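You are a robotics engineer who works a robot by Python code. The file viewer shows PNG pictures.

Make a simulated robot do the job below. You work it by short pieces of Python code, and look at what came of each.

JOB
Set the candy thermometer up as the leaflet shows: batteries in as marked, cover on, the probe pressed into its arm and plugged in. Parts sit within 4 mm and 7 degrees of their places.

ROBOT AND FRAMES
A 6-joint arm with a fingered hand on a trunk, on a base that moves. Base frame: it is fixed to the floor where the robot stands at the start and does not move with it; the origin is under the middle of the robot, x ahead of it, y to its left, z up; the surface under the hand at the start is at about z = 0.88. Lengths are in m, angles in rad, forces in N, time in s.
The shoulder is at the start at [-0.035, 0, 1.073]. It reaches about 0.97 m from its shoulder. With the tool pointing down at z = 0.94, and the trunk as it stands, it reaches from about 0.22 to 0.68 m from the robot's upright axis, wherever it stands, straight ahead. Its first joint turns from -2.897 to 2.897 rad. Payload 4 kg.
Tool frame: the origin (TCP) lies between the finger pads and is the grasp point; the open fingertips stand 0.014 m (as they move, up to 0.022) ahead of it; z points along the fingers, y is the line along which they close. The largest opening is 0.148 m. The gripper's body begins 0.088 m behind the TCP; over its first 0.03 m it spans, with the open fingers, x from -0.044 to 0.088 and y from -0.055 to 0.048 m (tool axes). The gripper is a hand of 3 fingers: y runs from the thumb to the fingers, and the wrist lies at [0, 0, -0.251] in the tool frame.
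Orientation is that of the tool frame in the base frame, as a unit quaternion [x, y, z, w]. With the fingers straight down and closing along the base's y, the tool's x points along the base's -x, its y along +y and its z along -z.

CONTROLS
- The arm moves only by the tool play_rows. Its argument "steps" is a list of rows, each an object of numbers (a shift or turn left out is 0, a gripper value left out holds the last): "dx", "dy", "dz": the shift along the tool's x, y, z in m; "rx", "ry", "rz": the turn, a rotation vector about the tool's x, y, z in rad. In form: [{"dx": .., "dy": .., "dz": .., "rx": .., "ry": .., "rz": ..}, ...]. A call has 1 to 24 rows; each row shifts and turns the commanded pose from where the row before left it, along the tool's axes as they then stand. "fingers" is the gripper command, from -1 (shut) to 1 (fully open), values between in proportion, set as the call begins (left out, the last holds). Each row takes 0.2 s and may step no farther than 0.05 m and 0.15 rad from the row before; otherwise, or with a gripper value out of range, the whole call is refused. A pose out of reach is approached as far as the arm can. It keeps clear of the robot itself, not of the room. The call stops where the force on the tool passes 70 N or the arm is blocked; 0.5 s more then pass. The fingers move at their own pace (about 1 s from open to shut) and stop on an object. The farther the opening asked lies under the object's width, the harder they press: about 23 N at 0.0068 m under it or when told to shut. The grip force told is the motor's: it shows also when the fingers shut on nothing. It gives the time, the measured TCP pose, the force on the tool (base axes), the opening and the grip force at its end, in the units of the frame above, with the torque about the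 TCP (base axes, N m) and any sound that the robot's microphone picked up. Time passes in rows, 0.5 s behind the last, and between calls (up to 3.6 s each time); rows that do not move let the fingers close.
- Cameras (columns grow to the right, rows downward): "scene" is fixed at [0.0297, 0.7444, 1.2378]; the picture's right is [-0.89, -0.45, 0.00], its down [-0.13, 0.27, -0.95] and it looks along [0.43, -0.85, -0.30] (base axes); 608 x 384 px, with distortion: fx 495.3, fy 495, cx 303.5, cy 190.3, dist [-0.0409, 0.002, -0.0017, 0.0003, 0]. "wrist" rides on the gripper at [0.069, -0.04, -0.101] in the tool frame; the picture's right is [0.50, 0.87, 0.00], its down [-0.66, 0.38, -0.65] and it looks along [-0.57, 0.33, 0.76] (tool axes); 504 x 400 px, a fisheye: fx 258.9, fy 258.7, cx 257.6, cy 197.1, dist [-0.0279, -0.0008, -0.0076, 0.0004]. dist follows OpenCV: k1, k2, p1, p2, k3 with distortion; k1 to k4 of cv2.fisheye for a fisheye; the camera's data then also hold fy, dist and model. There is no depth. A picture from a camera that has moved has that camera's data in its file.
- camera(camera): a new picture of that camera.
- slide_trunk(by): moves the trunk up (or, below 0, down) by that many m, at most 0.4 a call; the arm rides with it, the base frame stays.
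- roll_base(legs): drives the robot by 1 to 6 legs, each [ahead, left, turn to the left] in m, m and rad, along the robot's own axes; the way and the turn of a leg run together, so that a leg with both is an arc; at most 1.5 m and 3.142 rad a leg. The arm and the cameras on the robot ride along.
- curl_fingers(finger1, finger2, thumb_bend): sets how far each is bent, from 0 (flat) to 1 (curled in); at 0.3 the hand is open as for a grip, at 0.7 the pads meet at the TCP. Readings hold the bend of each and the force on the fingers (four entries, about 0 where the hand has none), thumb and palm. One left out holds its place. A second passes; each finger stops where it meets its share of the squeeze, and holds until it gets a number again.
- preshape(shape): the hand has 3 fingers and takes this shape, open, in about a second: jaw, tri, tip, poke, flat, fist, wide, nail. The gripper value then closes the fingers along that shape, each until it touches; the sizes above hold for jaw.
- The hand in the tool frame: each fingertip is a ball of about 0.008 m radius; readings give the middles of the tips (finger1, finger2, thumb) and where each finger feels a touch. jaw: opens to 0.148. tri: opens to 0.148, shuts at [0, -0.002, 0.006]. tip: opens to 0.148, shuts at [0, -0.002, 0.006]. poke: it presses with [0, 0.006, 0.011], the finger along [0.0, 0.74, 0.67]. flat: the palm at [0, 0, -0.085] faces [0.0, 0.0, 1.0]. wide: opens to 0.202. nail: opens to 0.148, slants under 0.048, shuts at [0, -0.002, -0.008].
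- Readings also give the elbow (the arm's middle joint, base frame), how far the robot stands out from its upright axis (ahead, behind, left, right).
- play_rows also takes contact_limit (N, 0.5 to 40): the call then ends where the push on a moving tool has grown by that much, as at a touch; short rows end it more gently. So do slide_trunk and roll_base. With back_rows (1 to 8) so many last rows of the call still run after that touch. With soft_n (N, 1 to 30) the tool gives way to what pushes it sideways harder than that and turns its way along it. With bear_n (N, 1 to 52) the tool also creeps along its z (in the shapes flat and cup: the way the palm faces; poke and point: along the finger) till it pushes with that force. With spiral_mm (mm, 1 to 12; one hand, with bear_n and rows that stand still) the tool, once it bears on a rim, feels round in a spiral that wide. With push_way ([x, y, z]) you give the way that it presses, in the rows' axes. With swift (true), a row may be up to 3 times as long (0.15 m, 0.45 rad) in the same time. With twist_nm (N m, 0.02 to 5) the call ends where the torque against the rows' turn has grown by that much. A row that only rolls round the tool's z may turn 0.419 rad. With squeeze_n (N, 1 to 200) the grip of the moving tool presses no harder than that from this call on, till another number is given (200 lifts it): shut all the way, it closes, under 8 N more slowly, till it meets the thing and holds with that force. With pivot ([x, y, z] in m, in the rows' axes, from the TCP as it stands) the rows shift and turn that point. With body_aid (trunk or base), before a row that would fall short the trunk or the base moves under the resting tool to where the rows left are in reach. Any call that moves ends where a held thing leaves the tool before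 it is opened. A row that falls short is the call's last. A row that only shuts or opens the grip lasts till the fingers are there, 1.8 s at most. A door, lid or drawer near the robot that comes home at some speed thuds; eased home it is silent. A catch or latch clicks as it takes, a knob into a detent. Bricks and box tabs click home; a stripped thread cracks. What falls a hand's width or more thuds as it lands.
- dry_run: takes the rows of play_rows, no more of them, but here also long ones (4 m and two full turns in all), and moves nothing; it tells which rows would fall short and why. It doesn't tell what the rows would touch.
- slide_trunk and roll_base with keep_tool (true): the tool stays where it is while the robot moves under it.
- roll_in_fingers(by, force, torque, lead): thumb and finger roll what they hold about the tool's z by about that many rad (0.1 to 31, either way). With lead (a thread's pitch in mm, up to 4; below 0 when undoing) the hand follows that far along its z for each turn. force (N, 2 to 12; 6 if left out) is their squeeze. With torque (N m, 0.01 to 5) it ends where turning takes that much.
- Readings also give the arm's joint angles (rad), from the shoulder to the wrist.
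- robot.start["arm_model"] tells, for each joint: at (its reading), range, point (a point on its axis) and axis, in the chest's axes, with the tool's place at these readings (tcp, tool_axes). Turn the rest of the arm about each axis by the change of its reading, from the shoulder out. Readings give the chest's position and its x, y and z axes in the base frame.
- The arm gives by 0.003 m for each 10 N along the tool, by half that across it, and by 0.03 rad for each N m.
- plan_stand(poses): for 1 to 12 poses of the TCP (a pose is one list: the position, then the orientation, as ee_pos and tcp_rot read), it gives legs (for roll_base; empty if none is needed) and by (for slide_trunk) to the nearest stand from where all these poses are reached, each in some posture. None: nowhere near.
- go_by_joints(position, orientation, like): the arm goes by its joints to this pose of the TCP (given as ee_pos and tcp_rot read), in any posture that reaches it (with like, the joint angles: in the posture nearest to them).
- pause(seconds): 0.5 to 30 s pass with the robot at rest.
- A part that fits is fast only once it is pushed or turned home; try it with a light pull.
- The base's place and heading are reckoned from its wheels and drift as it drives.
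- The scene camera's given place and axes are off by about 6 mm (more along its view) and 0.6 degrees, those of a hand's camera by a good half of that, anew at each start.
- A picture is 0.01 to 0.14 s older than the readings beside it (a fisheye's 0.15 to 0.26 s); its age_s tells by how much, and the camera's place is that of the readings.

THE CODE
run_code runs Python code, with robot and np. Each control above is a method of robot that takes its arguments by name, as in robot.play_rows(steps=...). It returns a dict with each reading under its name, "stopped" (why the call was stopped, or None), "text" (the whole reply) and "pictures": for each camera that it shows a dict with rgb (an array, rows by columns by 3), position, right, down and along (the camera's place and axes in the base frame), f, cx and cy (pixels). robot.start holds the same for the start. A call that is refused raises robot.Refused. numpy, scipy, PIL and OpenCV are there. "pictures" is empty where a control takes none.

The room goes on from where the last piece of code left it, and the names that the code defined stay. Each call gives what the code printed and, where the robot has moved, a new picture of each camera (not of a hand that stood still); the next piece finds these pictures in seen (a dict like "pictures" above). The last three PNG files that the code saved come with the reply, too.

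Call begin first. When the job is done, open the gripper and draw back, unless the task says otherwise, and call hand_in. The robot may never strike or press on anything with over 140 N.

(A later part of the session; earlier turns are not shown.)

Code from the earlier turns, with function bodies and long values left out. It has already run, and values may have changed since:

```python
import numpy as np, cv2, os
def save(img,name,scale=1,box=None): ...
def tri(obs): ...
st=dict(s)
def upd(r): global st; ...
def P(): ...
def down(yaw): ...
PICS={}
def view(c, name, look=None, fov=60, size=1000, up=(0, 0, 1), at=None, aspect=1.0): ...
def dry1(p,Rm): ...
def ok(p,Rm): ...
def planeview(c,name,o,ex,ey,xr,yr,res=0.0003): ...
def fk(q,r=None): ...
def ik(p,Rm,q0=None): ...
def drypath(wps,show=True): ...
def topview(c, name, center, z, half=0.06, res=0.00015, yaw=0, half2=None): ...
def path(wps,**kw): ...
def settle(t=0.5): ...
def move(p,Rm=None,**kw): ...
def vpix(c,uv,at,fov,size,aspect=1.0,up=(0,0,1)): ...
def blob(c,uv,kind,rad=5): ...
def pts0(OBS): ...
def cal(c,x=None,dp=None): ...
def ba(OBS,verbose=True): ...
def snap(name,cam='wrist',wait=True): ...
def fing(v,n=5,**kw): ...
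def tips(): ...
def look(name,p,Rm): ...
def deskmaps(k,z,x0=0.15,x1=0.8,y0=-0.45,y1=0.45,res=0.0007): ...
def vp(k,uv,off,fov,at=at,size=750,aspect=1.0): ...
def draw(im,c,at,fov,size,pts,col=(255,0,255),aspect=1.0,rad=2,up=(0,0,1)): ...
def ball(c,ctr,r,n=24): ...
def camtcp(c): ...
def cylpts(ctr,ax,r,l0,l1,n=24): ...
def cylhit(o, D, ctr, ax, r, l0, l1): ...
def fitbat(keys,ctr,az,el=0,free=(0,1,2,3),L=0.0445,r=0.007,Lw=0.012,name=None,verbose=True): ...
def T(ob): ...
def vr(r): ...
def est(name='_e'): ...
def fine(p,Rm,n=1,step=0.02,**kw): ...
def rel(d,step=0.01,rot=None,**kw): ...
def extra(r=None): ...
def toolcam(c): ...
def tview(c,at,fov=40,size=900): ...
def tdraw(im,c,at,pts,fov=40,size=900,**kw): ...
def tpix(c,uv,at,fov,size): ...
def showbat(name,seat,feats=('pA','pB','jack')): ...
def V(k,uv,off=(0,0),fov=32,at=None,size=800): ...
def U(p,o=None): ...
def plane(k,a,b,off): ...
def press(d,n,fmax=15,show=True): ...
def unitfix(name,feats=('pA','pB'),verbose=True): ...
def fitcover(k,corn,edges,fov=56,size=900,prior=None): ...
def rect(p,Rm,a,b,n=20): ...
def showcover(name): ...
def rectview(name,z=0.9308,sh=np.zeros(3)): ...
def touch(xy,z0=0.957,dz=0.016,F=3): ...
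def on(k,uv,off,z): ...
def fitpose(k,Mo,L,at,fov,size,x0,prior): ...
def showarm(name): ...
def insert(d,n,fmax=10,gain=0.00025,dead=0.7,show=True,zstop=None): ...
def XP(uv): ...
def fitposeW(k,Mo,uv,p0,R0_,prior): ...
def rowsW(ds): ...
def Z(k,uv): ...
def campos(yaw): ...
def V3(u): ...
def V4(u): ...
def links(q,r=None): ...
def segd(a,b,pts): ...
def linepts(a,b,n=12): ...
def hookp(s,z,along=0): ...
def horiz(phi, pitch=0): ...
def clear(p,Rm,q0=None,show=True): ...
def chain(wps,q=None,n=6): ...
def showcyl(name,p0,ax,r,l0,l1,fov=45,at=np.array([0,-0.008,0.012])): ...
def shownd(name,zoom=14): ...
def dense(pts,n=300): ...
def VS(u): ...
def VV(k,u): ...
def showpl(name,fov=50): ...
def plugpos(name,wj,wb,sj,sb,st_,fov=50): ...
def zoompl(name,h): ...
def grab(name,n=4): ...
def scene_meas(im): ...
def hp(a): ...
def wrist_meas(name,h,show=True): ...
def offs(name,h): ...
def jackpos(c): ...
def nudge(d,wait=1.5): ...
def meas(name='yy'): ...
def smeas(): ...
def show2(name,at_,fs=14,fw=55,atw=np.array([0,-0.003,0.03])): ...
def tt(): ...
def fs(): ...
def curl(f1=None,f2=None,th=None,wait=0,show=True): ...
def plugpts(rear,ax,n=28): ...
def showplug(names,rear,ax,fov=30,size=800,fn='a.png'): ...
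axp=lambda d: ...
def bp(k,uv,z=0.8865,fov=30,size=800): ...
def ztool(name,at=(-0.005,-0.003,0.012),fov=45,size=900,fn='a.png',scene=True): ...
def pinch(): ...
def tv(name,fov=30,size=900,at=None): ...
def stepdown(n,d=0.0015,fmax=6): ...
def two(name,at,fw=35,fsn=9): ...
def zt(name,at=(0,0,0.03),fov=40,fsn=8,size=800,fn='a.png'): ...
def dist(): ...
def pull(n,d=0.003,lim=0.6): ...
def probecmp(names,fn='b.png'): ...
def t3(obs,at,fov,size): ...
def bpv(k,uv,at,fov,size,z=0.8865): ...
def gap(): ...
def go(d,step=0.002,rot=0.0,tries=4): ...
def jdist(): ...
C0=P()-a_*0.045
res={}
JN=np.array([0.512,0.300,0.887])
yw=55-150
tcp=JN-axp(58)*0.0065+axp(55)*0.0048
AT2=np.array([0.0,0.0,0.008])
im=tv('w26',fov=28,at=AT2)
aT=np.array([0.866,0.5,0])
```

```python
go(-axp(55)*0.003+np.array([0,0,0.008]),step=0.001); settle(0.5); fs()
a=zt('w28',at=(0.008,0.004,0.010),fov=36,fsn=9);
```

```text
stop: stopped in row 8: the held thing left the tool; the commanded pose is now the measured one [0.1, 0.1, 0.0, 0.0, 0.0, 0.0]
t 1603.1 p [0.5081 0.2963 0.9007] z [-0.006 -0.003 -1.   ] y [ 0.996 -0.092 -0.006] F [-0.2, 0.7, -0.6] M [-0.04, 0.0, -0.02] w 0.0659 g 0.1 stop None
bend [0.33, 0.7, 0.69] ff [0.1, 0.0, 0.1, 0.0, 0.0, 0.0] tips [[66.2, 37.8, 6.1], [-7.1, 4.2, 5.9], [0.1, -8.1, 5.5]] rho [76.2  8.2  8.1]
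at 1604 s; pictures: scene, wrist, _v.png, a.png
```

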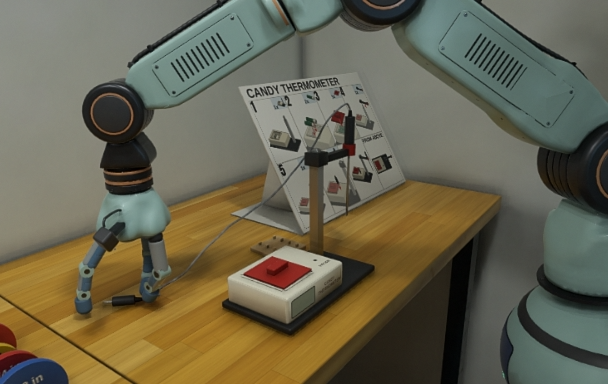

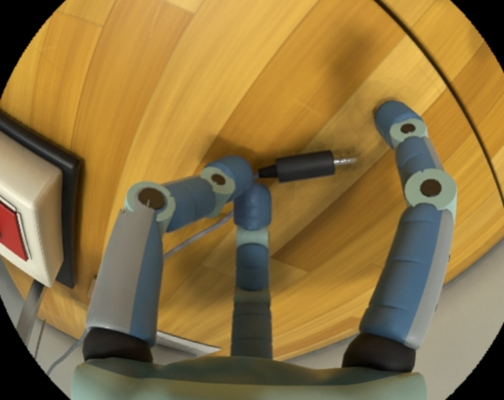

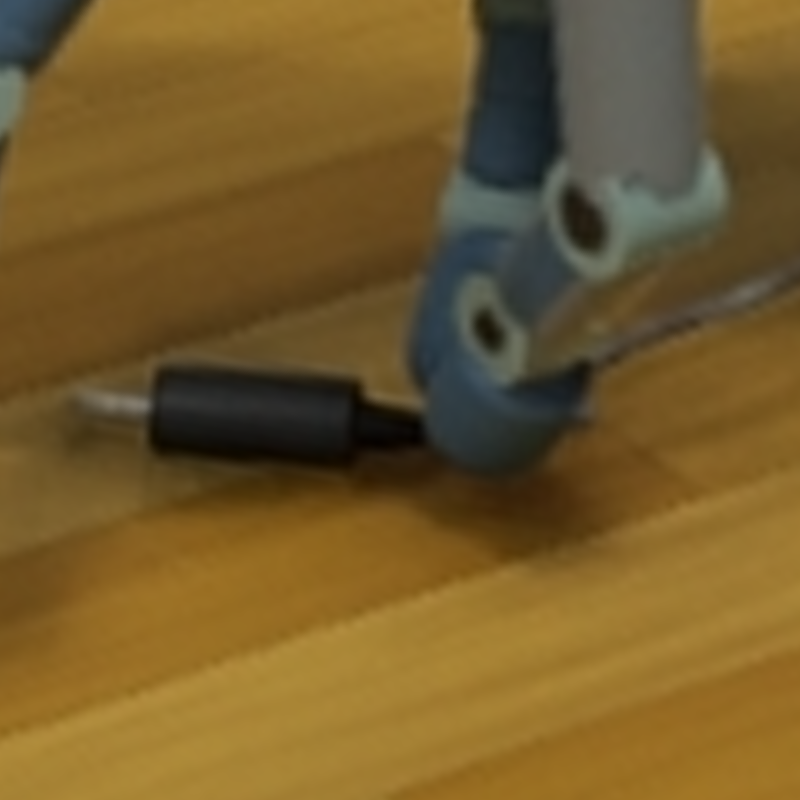

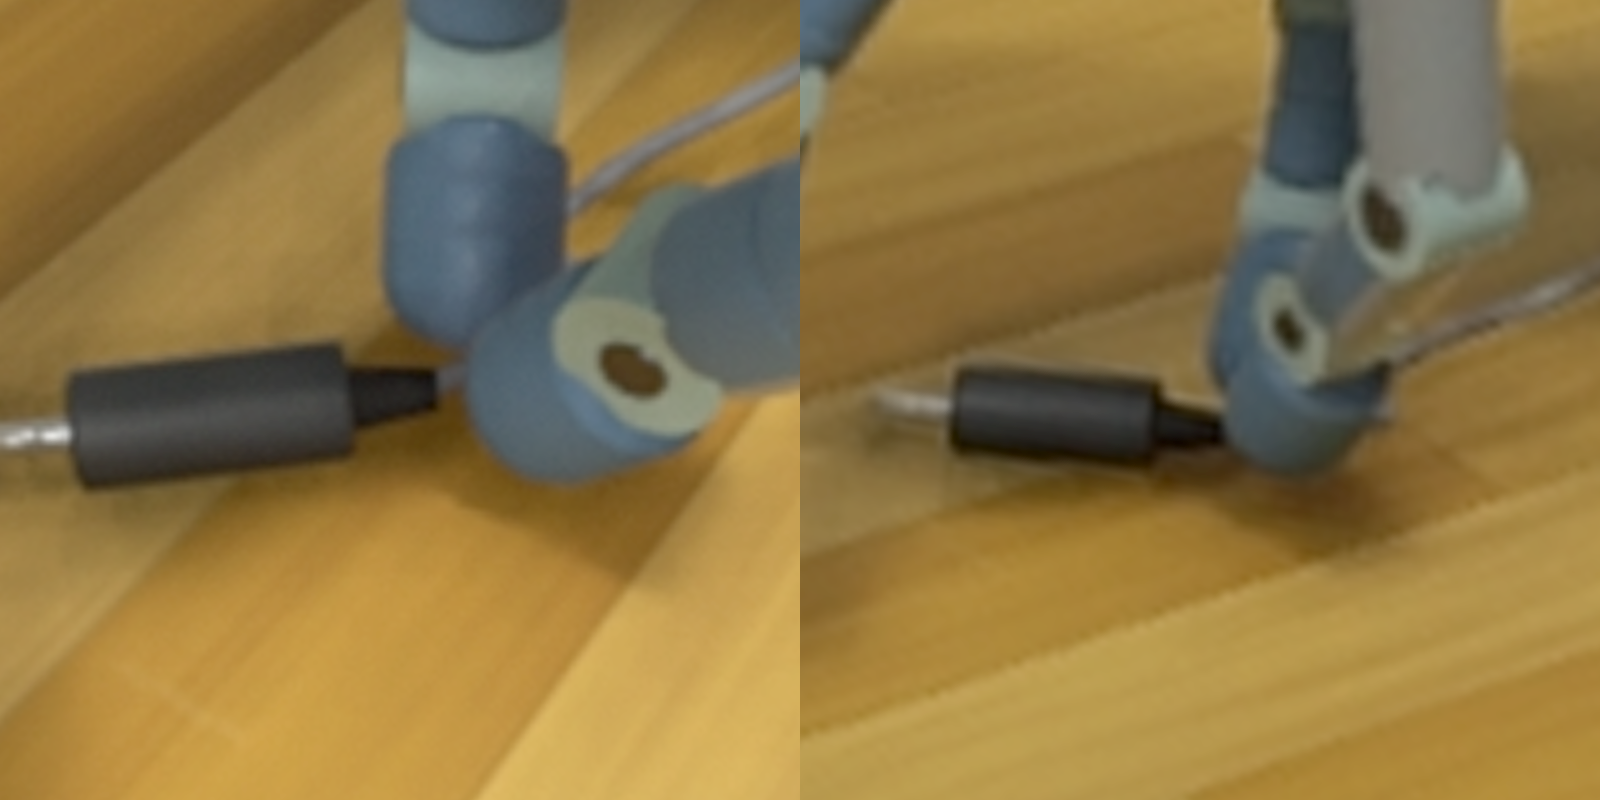

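```python
go(np.array([0,0,0.010]),step=0.001); settle(0.5); fs()
a=zt('w29',at=(0.008,0.004,0.014),fov=40,fsn=9);
```

```text
t 1606.7 p [0.5085 0.2957 0.913 ] z [-0.006 -0.003 -1.   ] y [ 0.996 -0.092 -0.006] F [0.1, 0.6, 0.1] M [-0.01, 0.0, 0.01] w 0.0659 g 0.2 stop None
bend [0.33, 0.7, 0.69] ff [0.0, 0.0, 0.0, 0.1, 0.1, 0.1] tips [[66.2, 37.8, 6.1], [-7.1, 4.2, 5.9], [0.1, -8.1, 5.5]] rho [76.2  8.2  8.1]
at 1608 s; pictures: scene, wrist, _v.png, a.png
```

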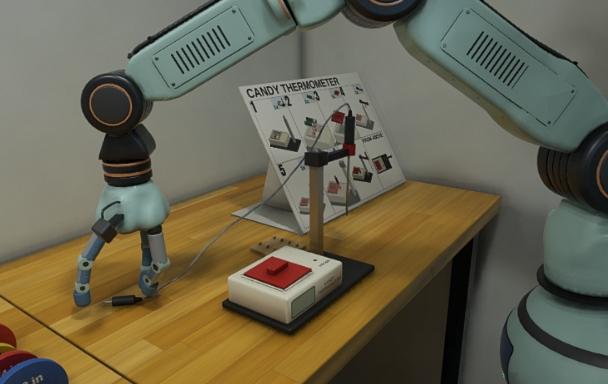

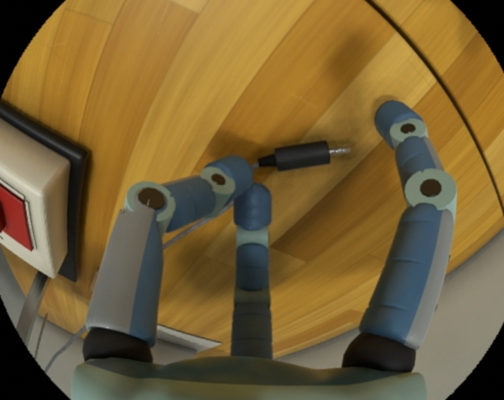

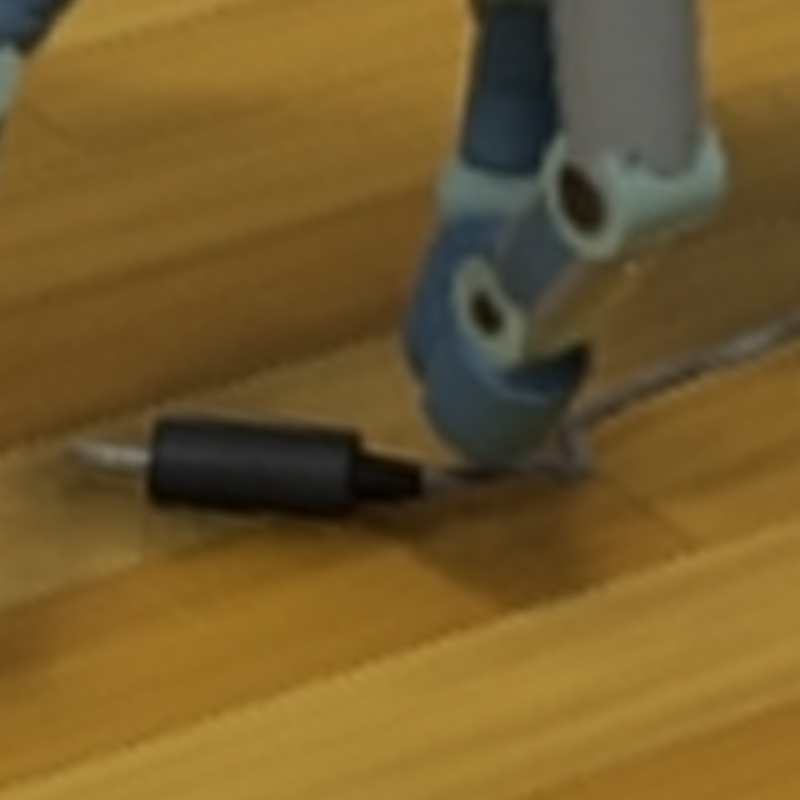

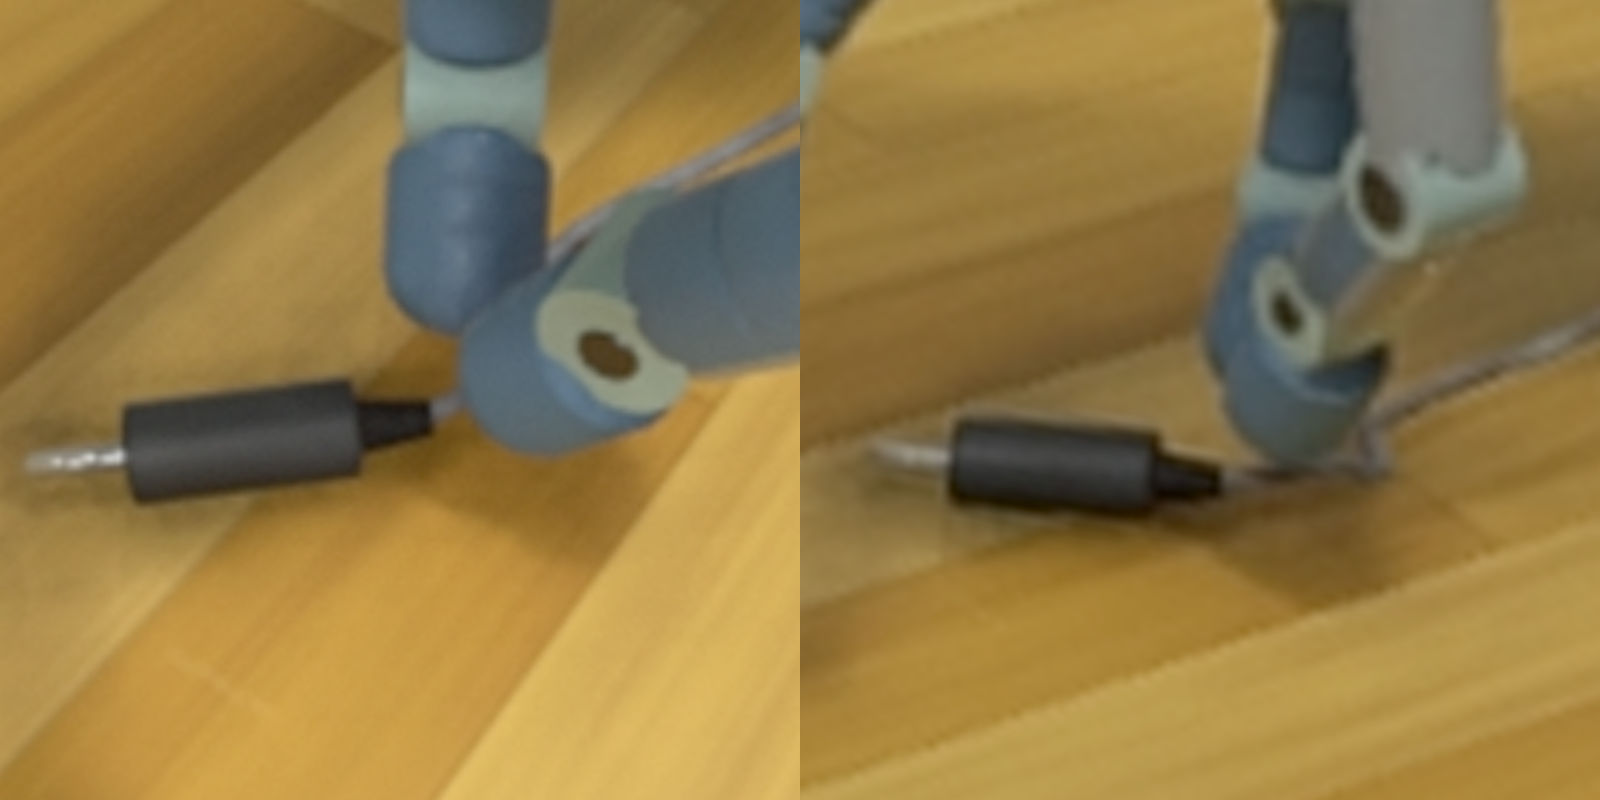

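```python
rel([0,0,0.012],step=0.003)
curl(f2=0.48,th=0.48,wait=0.5)
C0=np.array([0.503,0.283,0.892])
move(np.array([0.512,0.295,0.935]),down(-135),step=0.01); snap('c6')
move(np.array([0.505,0.285,0.935]),down(-93),step=0.01); snap('c7'); snap('c7s','scene')
ims=[np.array(view(cal(PICS[k]),'_v.png',at=C0,fov=40,size=900)) for k in ['c6','c7']]
view(PICS['c7s'],'s.png',at=C0,fov=12,size=900)
save((255*(np.hstack(ims)/255.)**0.75).astype(np.uint8),'c.png')
```

```text
t 1609.2 p [0.5069 0.2961 0.9245] z [-0.006 -0.003 -1.   ] y [ 0.996 -0.092 -0.006] F [-0.1, -0.8, -0.2] M [0.02, 0.05, 0.01] w 0.0659 g 0.0 stop None
bend [0.33, 0.48, 0.48] ff [0.1, 0.1, 0.0, 0.0, 0.0, 0.0] tips [[66.2, 37.8, 6.1], [-42.3, 24.0, 6.7], [-0.2, -48.8, 6.0]] rho [76.2 48.6 48.8]
t 1612.6 p [0.5116 0.2944 0.9349] z [-0.007 -0.003 -1.   ] y [ 0.706 -0.708 -0.003] F [-0.3, -0.7, -0.3] M [-0.02, 0.0, -0.02] w 0.0938 g 0.0 stop None
t 1615.4 p [0.5058 0.2851 0.9337] z [ 0.003  0.003 -1.   ] y [ 0.999 -0.05   0.003] F [-0.6, -0.2, 0.0] M [-0.01, 0.0, -0.03] w 0.0938 g 0.0 stop None
at 1617 s; pictures: scene, wrist, _v.png, s.png, c.png
```

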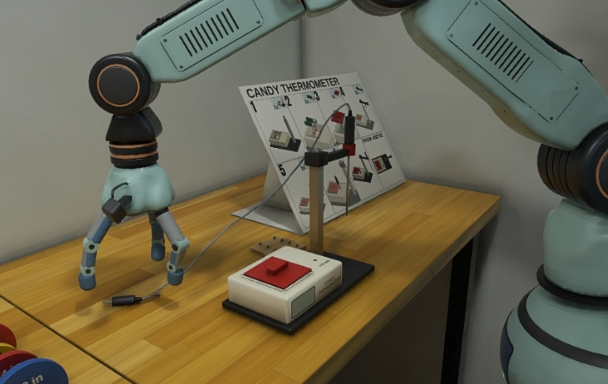

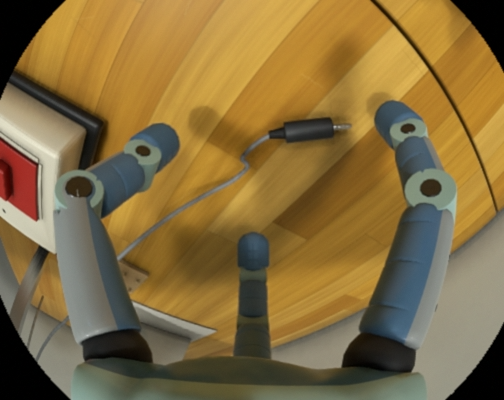

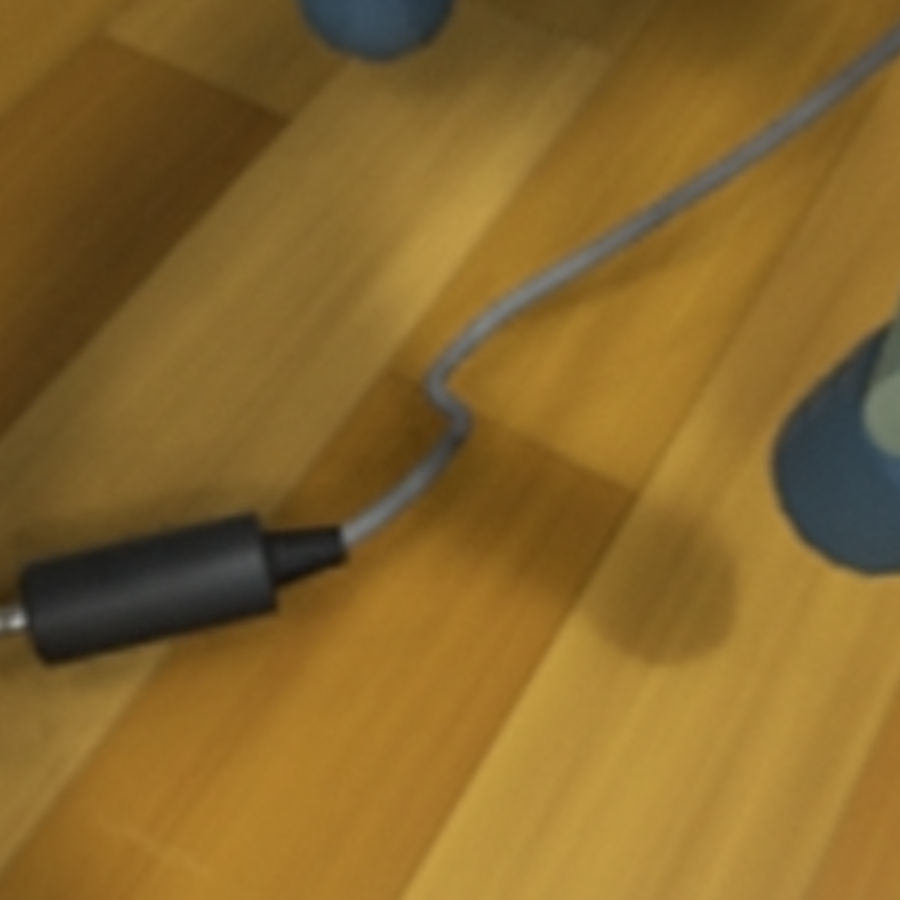

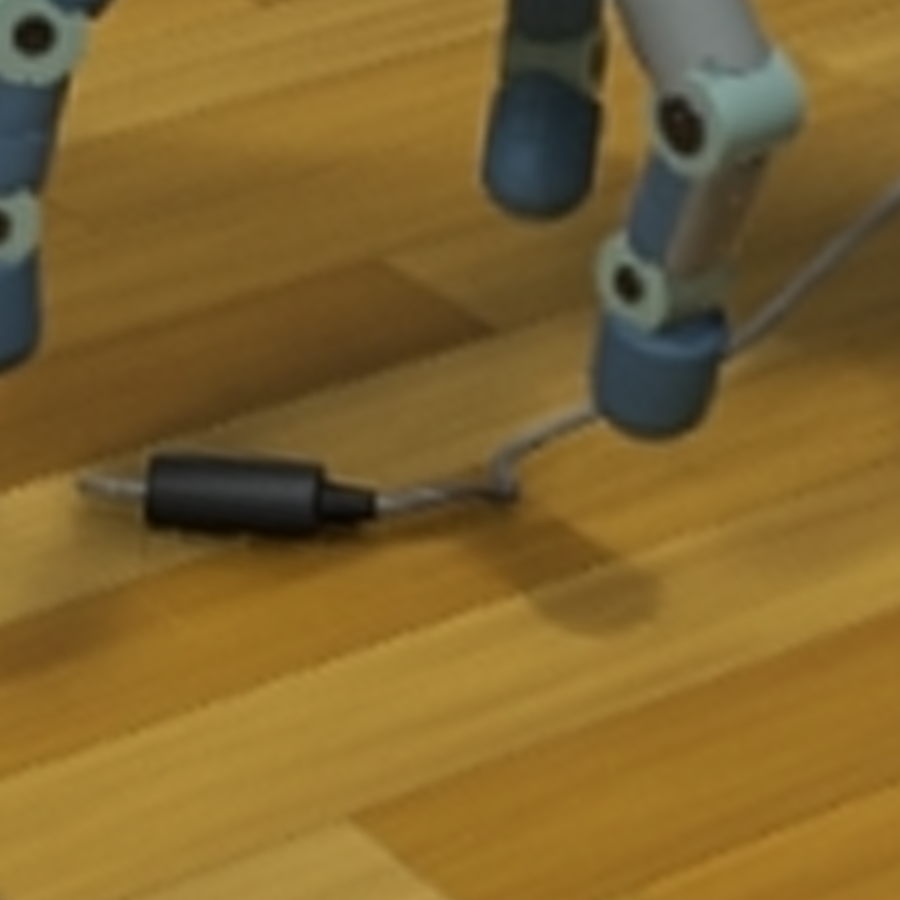

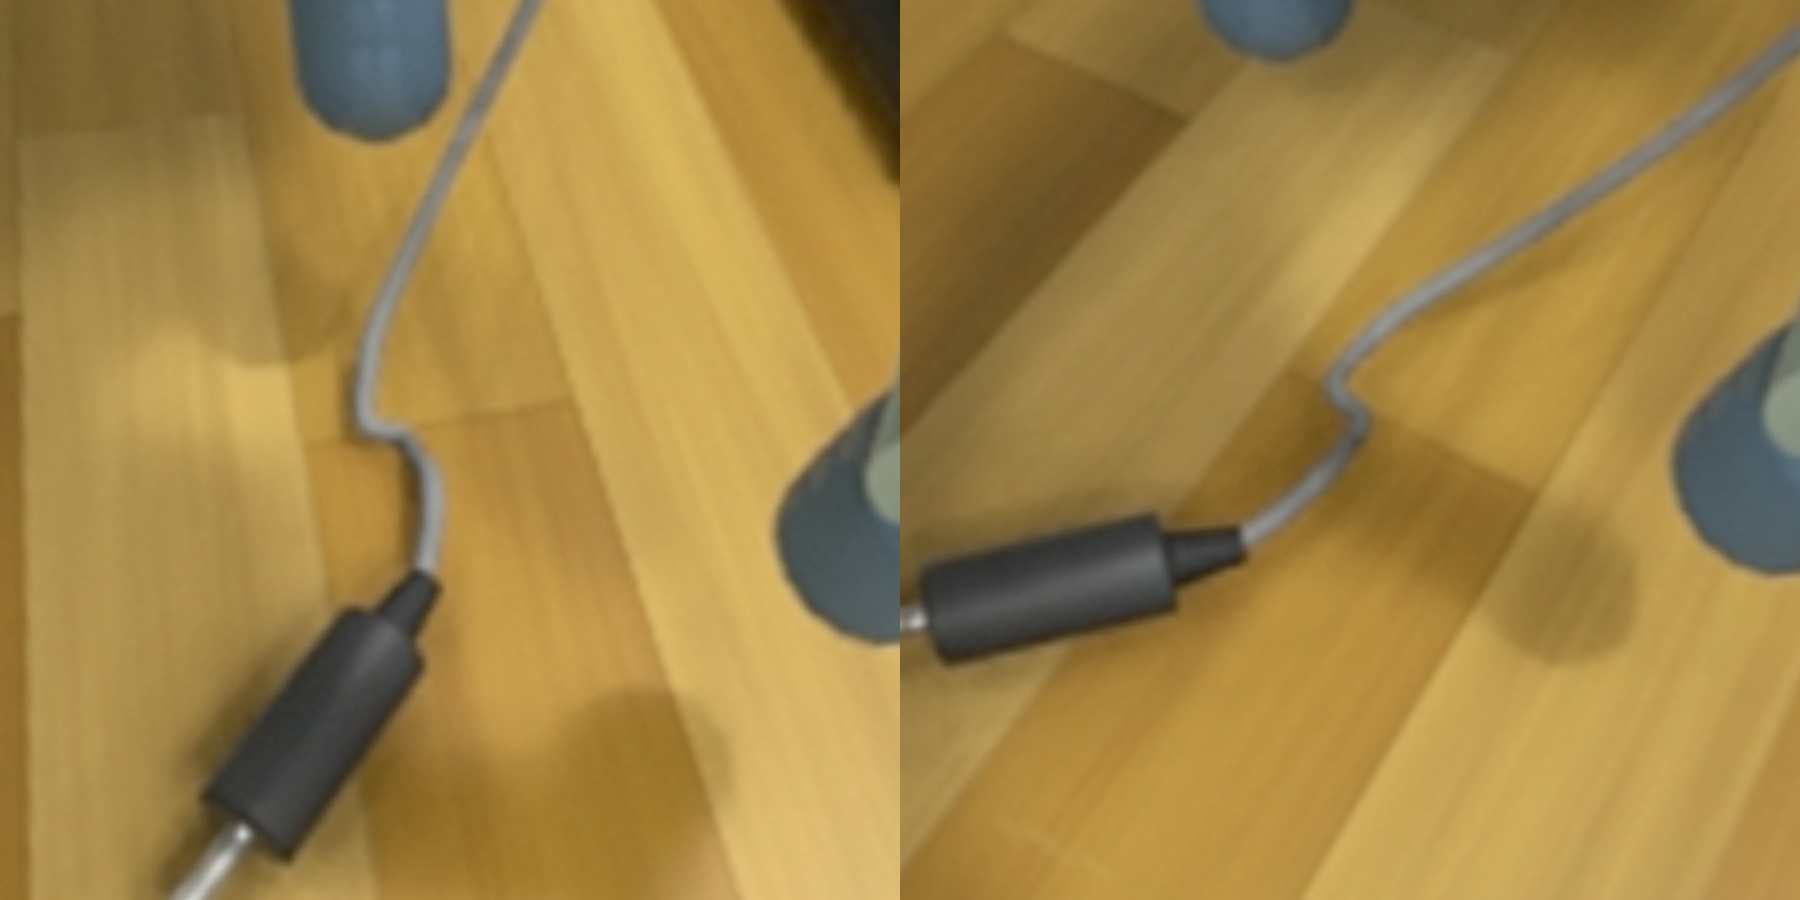

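```python
from scipy.interpolate import interp1d
def dense(pl,n=400):
    pl=np.array(pl,float); s=np.r_[0,np.cumsum(np.linalg.norm(np.diff(pl,axis=0),axis=1))]
    return interp1d(s,pl,axis=0)(np.linspace(0,s[-1],n))
c6=[(427,577),(433,520),(428,475),(405,437),(368,422),(365,385),(385,315),(415,240),(455,155),(495,75),(533,0)]
c7=[(345,542),(400,500),(445,455),(463,420),(435,385),(470,338),(520,300),(600,250),(700,185),(800,118),(899,45)]
A=cal(PICS['c6']); B=cal(PICS['c7'])
ua=[vpix(A,u,C0,40,900) for u in dense(c6,150)]
for u in c7:
    ub=vpix(B,u,C0,40,900)
    best=min(((np.abs(np.array(r_[1])).sum(),r_[0]) for r_ in (tri([(A,x),(B,ub)]) for x in ua[::2]) if 0.878<r_[0][2]<0.96),key=lambda t:t[0])
    print(u,best[1].round(4),round(best[0],2))
print(bpv('c7',(345,542),C0,40,900,0.887),bpv('c7',(25,617),C0,40,900,0.887))
```

```text
(345, 542) [0.5119 0.2978 0.8863] 0.6
(400, 500) [0.508  0.2889 0.8843] 1.0
(445, 455) [0.5055 0.2786 0.8827] 0.8
(463, 420) [0.5057 0.2711 0.8805] 0.5
(435, 385) [0.5104 0.2703 0.8855] 0.2
(470, 338) [0.5079 0.2628 0.8887] 0.2
(520, 300) [0.5032 0.2554 0.8905] 0.8
(600, 250) [0.4946 0.2466 0.8958] 0.0
(700, 185) [0.4838 0.2394 0.9063] 0.7
(800, 118) [0.474  0.2329 0.916 ] 0.0
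(899, 45) [0.4647 0.2172 0.9138] 10.7
[0.5117 0.2983 0.887 ] [0.5449 0.3228 0.887 ]
at 1617 s; pictures: none, as the robot has not moved
```

```python
curl(f1=0.2,wait=0.5); curl(f1=0.1,wait=0.5)
curl(f1=0.33,wait=0.5)
```

```text
bend [0.2, 0.48, 0.43] ff [0.1, 0.1, 0.0, 0.1, 0.0, 0.0] tips [[80.6, 46.1, 1.1], [-42.3, 24.0, 6.7], [-0.2, -48.8, 6.0]] rho [92.9 48.6 48.8]
bend [0.1, 0.48, 0.42] ff [0.0, 0.1, 0.1, 0.0, 0.0, 0.0] tips [[91.0, 52.0, -6.9], [-42.3, 24.0, 6.7], [0.0, -46.8, 5.6]] rho [104.8  48.6  46.8]
bend [0.33, 0.48, 0.48] ff [0.0, 0.1, 0.1, 0.0, 0.0, 0.1] tips [[66.5, 38.5, 6.6], [-42.3, 24.0, 6.7], [0.1, -47.7, 6.7]] rho [76.8 48.6 47.7]
at 1622 s; pictures: scene, wrist
```

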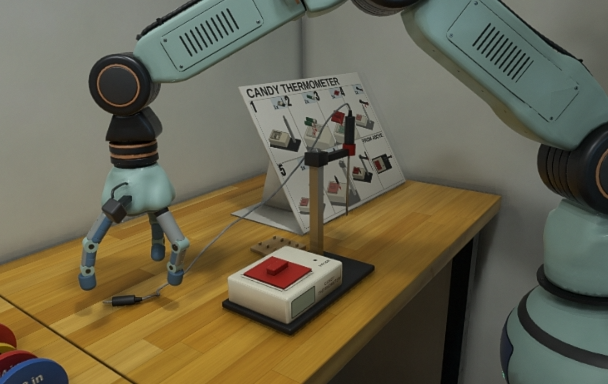

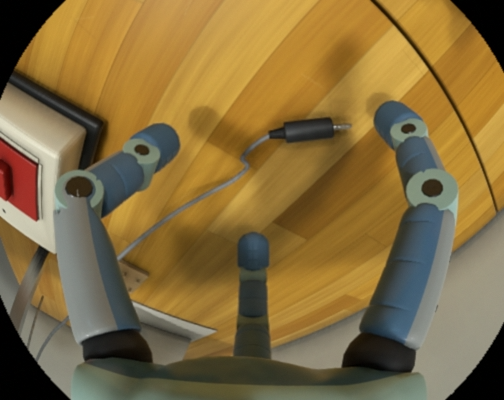

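```python
curl(f1=0.05,f2=0.60,th=0.60,wait=0.5)
yw=50-150
tcp=np.array([0.487,0.2415,0.935])+axp(50)*0.004
move(tcp,down(yw),step=0.006)
tcp[2]=0.8975; move(tcp,down(yw),step=0.003,contact_limit=3); fs()
zt('w30',at=(0.004,0.002,0.0),fov=55,fsn=12);
```

```text
bend [0.05, 0.6, 0.61] ff [0.0, 0.0, 0.1, 0.0, 0.0, 0.0] tips [[94.7, 55.6, -10.7], [-23.2, 13.9, 6.6], [0.4, -26.0, 6.0]] rho [109.8  27.   26. ]
t 1625.2 p [0.4906 0.2453 0.9332] z [-0.004  0.002 -1.   ] y [ 0.985 -0.173 -0.004] F [-0.5, -0.8, 0.9] M [0.03, -0.01, 0.0] w 0.1109 g 0.1 stop None
t 1628.6 p [0.4895 0.2455 0.8987] z [ 0.006  0.005 -1.   ] y [ 0.985 -0.171  0.005] F [0.2, 0.2, -0.7] M [-0.03, 0.02, 0.0] w 0.1109 g 0.1 stop None
bend [0.05, 0.6, 0.61] ff [0.0, 0.0, 0.0, 0.0, 0.0, 0.1] tips [[94.7, 55.6, -10.7], [-23.2, 13.9, 6.6], [0.4, -26.0, 6.0]] rho [109.8  27.   26. ]
at 1630 s; pictures: scene, wrist, _v.png, a.png
```

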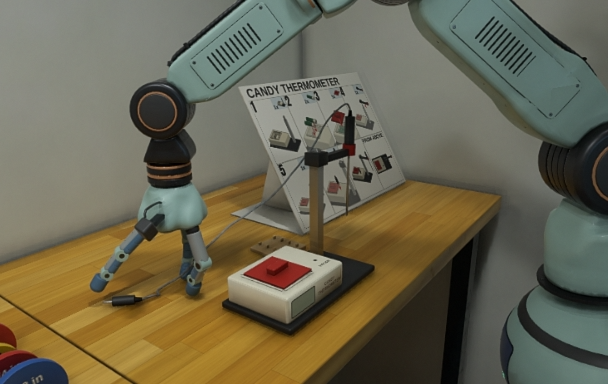

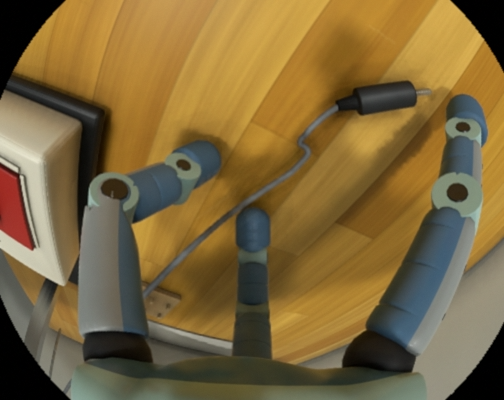

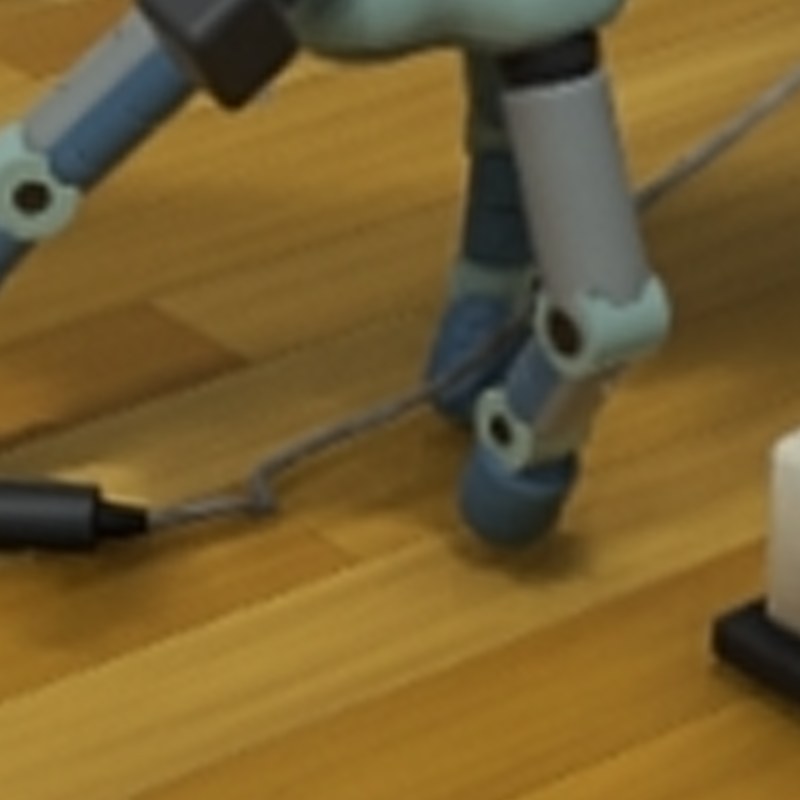

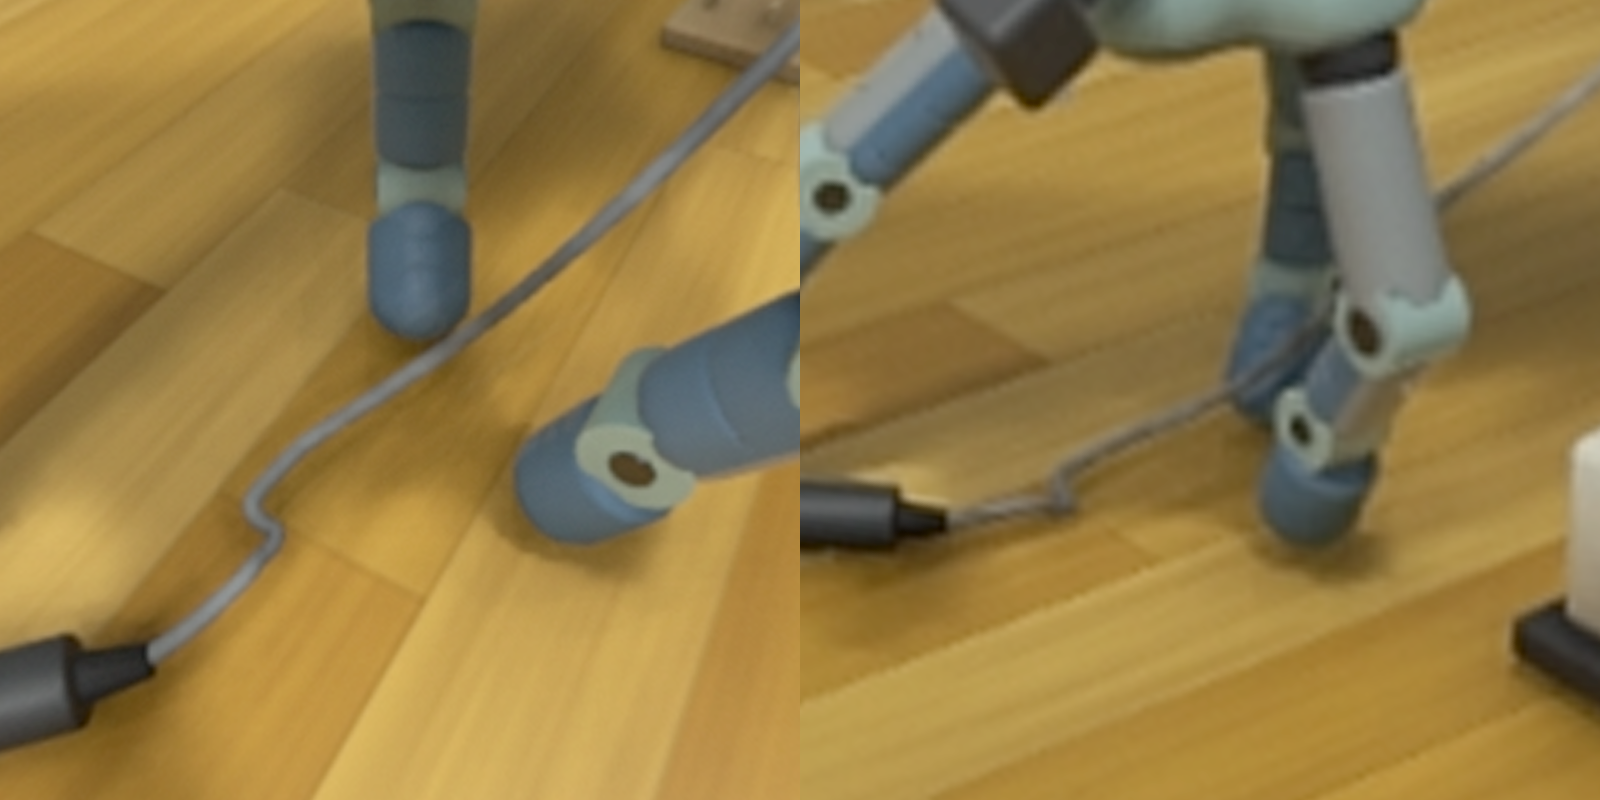

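```python
rel([0,0,-0.0015],step=0.001)
for b in [0.65,0.69,0.71]:
    curl(f2=b,th=b,wait=0.5)
a=zt('w31',at=(0.012,0.007,0.004),fov=50,fsn=11,fn=None)
go(np.array([0.013,0.015,0.0]),step=0.0015)
b=zt('w32',at=(0.012,0.007,0.004),fov=50,fsn=11,fn=None); save(np.vstack([a,b]),'a.png')
```

```text
t 1630.4 p [0.4895 0.245  0.8985] z [ 0.003  0.005 -1.   ] y [ 0.985 -0.171  0.002] F [-0.6, -0.2, 0.2] M [0.0, 0.0, 0.01] w 0.1109 g 0.0 stop None
bend [0.05, 0.65, 0.65] ff [0.0, 0.0, 0.0, 0.1, 0.0, 0.0] tips [[94.7, 55.6, -10.7], [-15.4, 9.3, 5.7], [-0.2, -16.9, 5.8]] rho [109.8  18.   16.9]
bend [0.05, 0.69, 0.69] ff [0.0, 0.0, 0.0, 0.1, 0.0, 0.1] tips [[94.7, 55.6, -10.7], [-8.0, 3.9, 6.0], [0.3, -10.7, 5.7]] rho [109.8   8.9  10.7]
bend [0.05, 0.7, 0.7] ff [0.0, 0.0, 0.1, 0.0, 0.0, 0.0] tips [[94.7, 55.6, -10.7], [-6.9, 5.5, 6.9], [0.1, -6.6, 5.7]] rho [109.8   8.8   6.6]
t 1638.2 p [0.5021 0.2585 0.8992] z [ 0.003  0.005 -1.   ] y [ 0.985 -0.171  0.002] F [-0.3, 0.2, 0.0] M [-0.01, -0.02, 0.01] w 0.0998 g 0.0 stop None
at 1639 s; pictures: scene, wrist, _v.png, a.png
```

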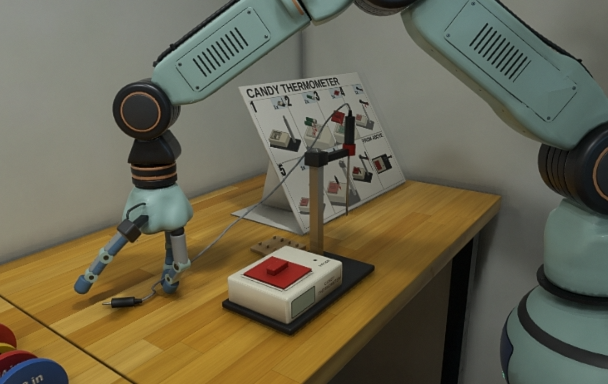

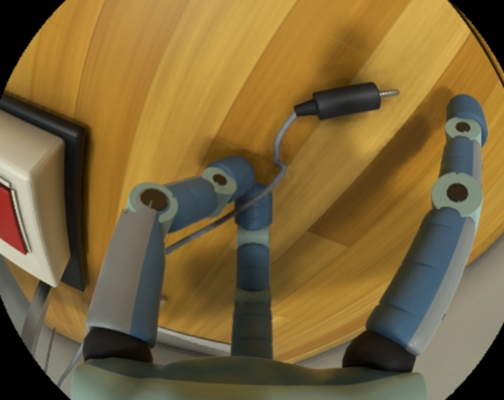

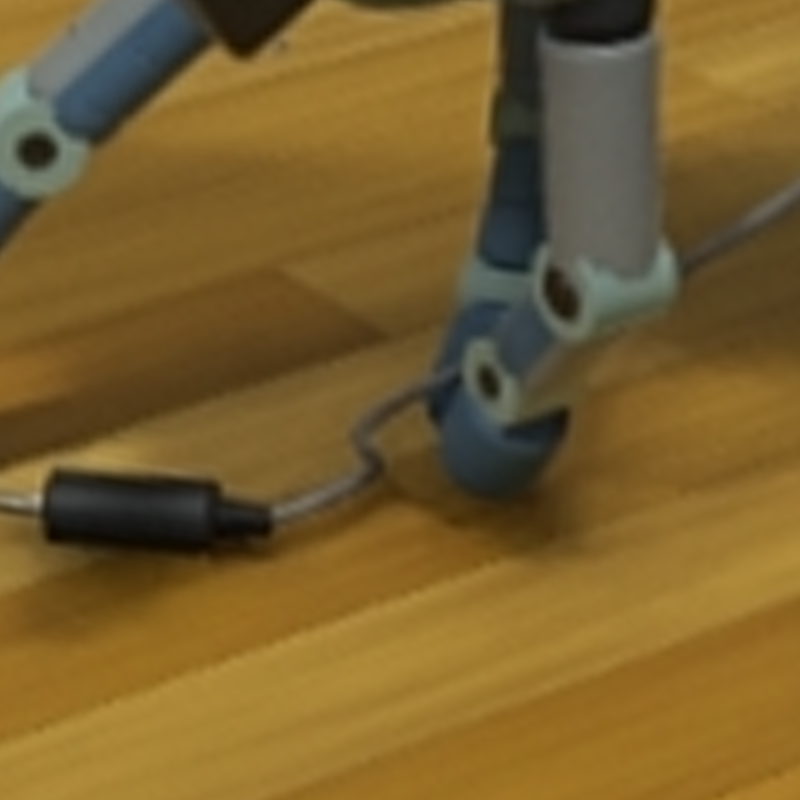

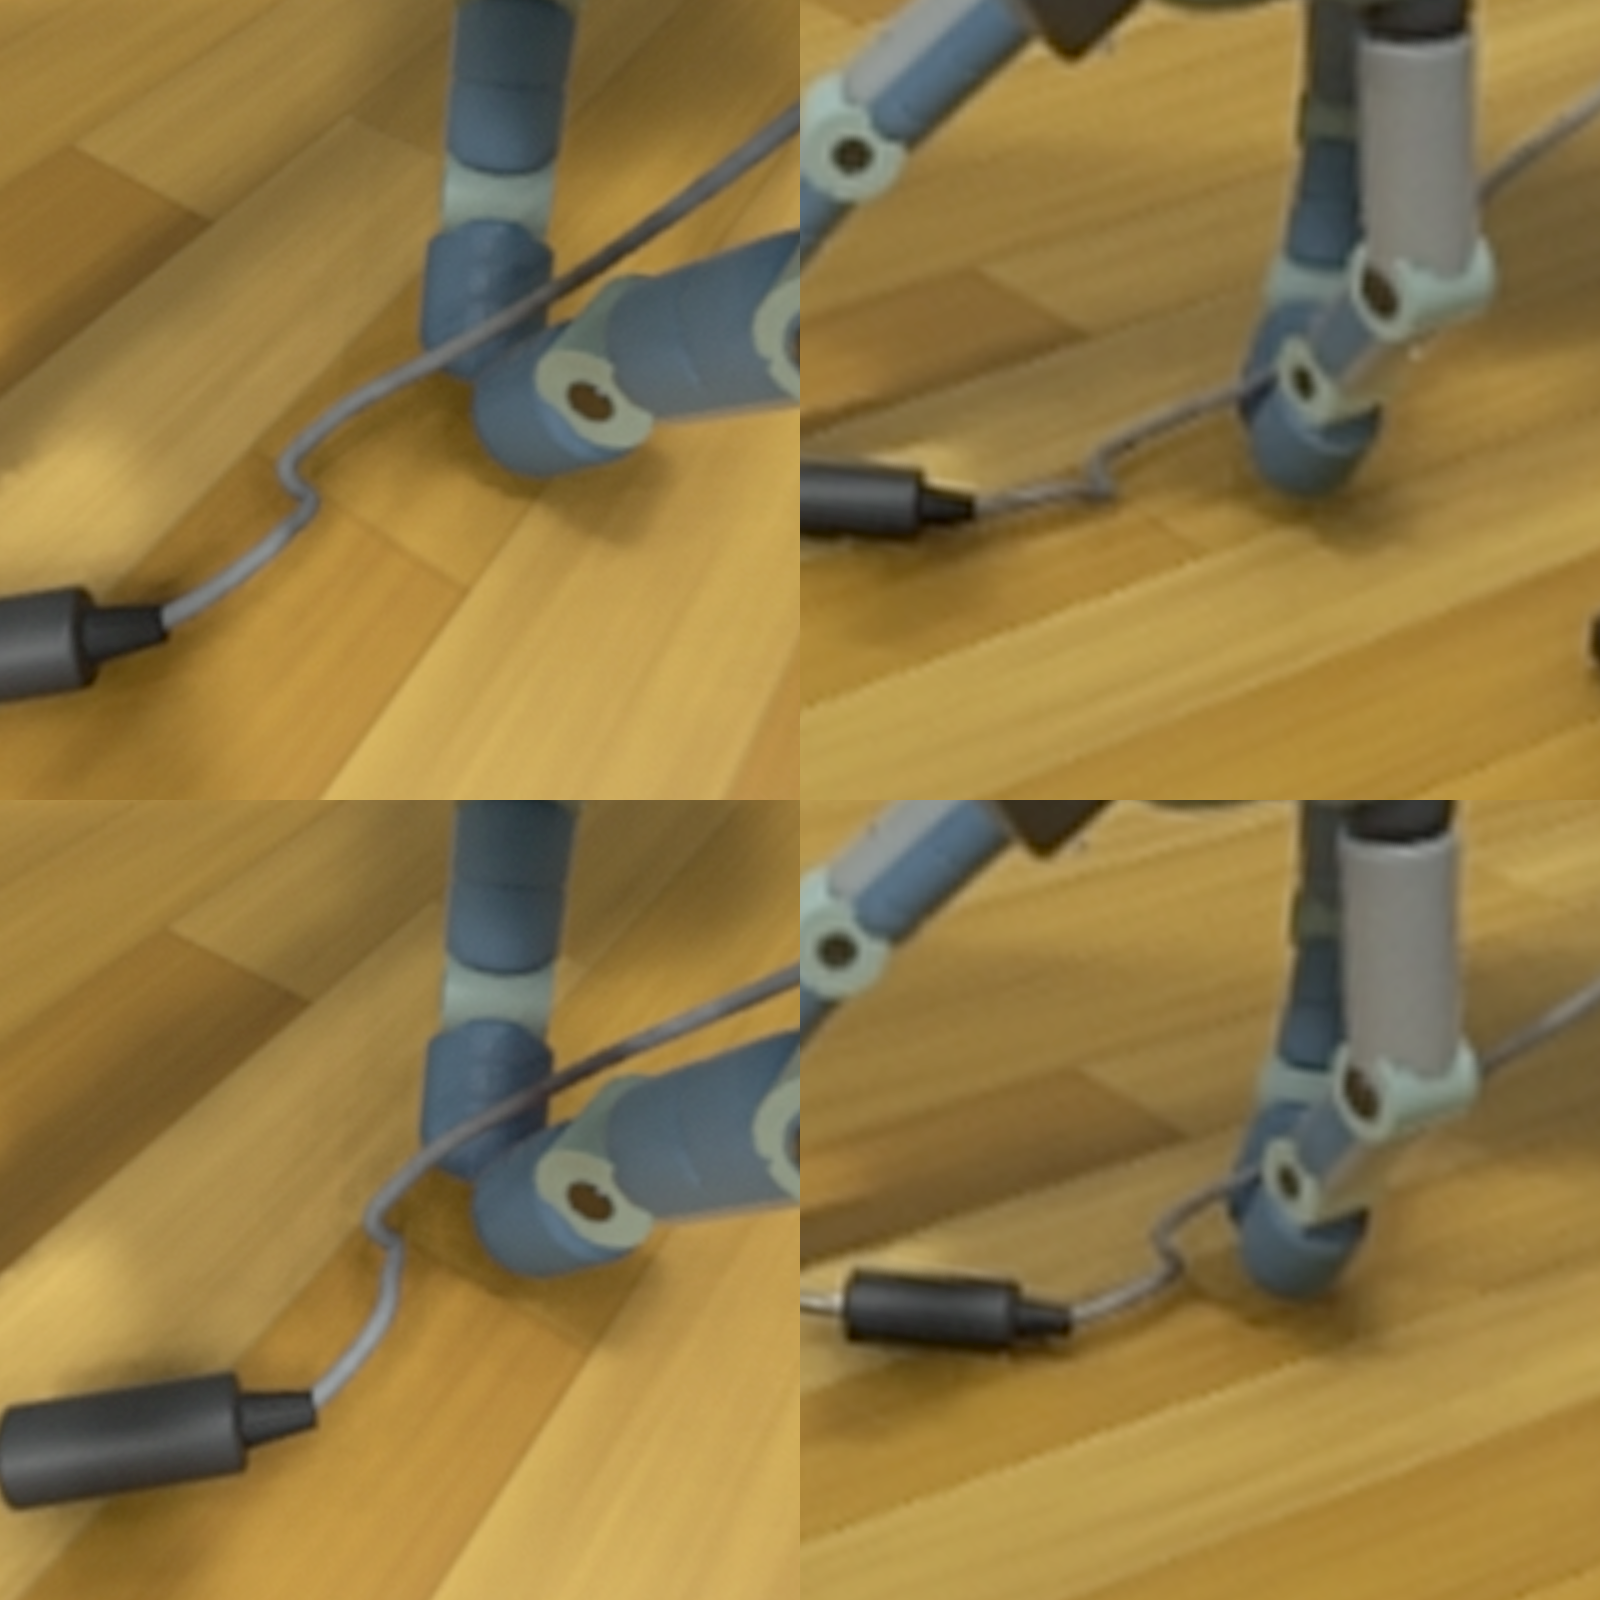

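```python
go(axp(72)*0.014+np.array([0,0,-0.002]),step=0.0015); upd(robot.pause(seconds=2)); print(st['mean force'],dist())
a=zt('w33',at=(0.012,0.007,0.004),fov=50,fsn=11,fn=None)
go(axp(72)*0.010,step=0.0015); upd(robot.pause(seconds=2)); print(st['mean force'],dist())
b=zt('w34',at=(0.012,0.007,0.004),fov=50,fsn=11,fn=None); save(np.vstack([a,b]),'a.png')
```

```text
t 1641.0 p [0.5053 0.2737 0.8965] z [ 0.003  0.005 -1.   ] y [ 0.985 -0.171  0.002] F [-0.1, 0.4, -0.2] M [-0.02, -0.01, 0.0] w 0.0998 g 0.1 stop None
[0.07, 0.03, -0.01] 0.40294304808496195
t 1645.4 p [0.5094 0.2805 0.896 ] z [ 0.006  0.005 -1.   ] y [ 0.985 -0.171  0.005] F [0.5, -0.9, 0.1] M [0.03, 0.0, 0.0] w 0.0998 g 0.0 stop None
[-0.08, -0.16, -0.18] 0.40986346507099153
at 1648 s; pictures: scene, wrist, _v.png, a.png
```

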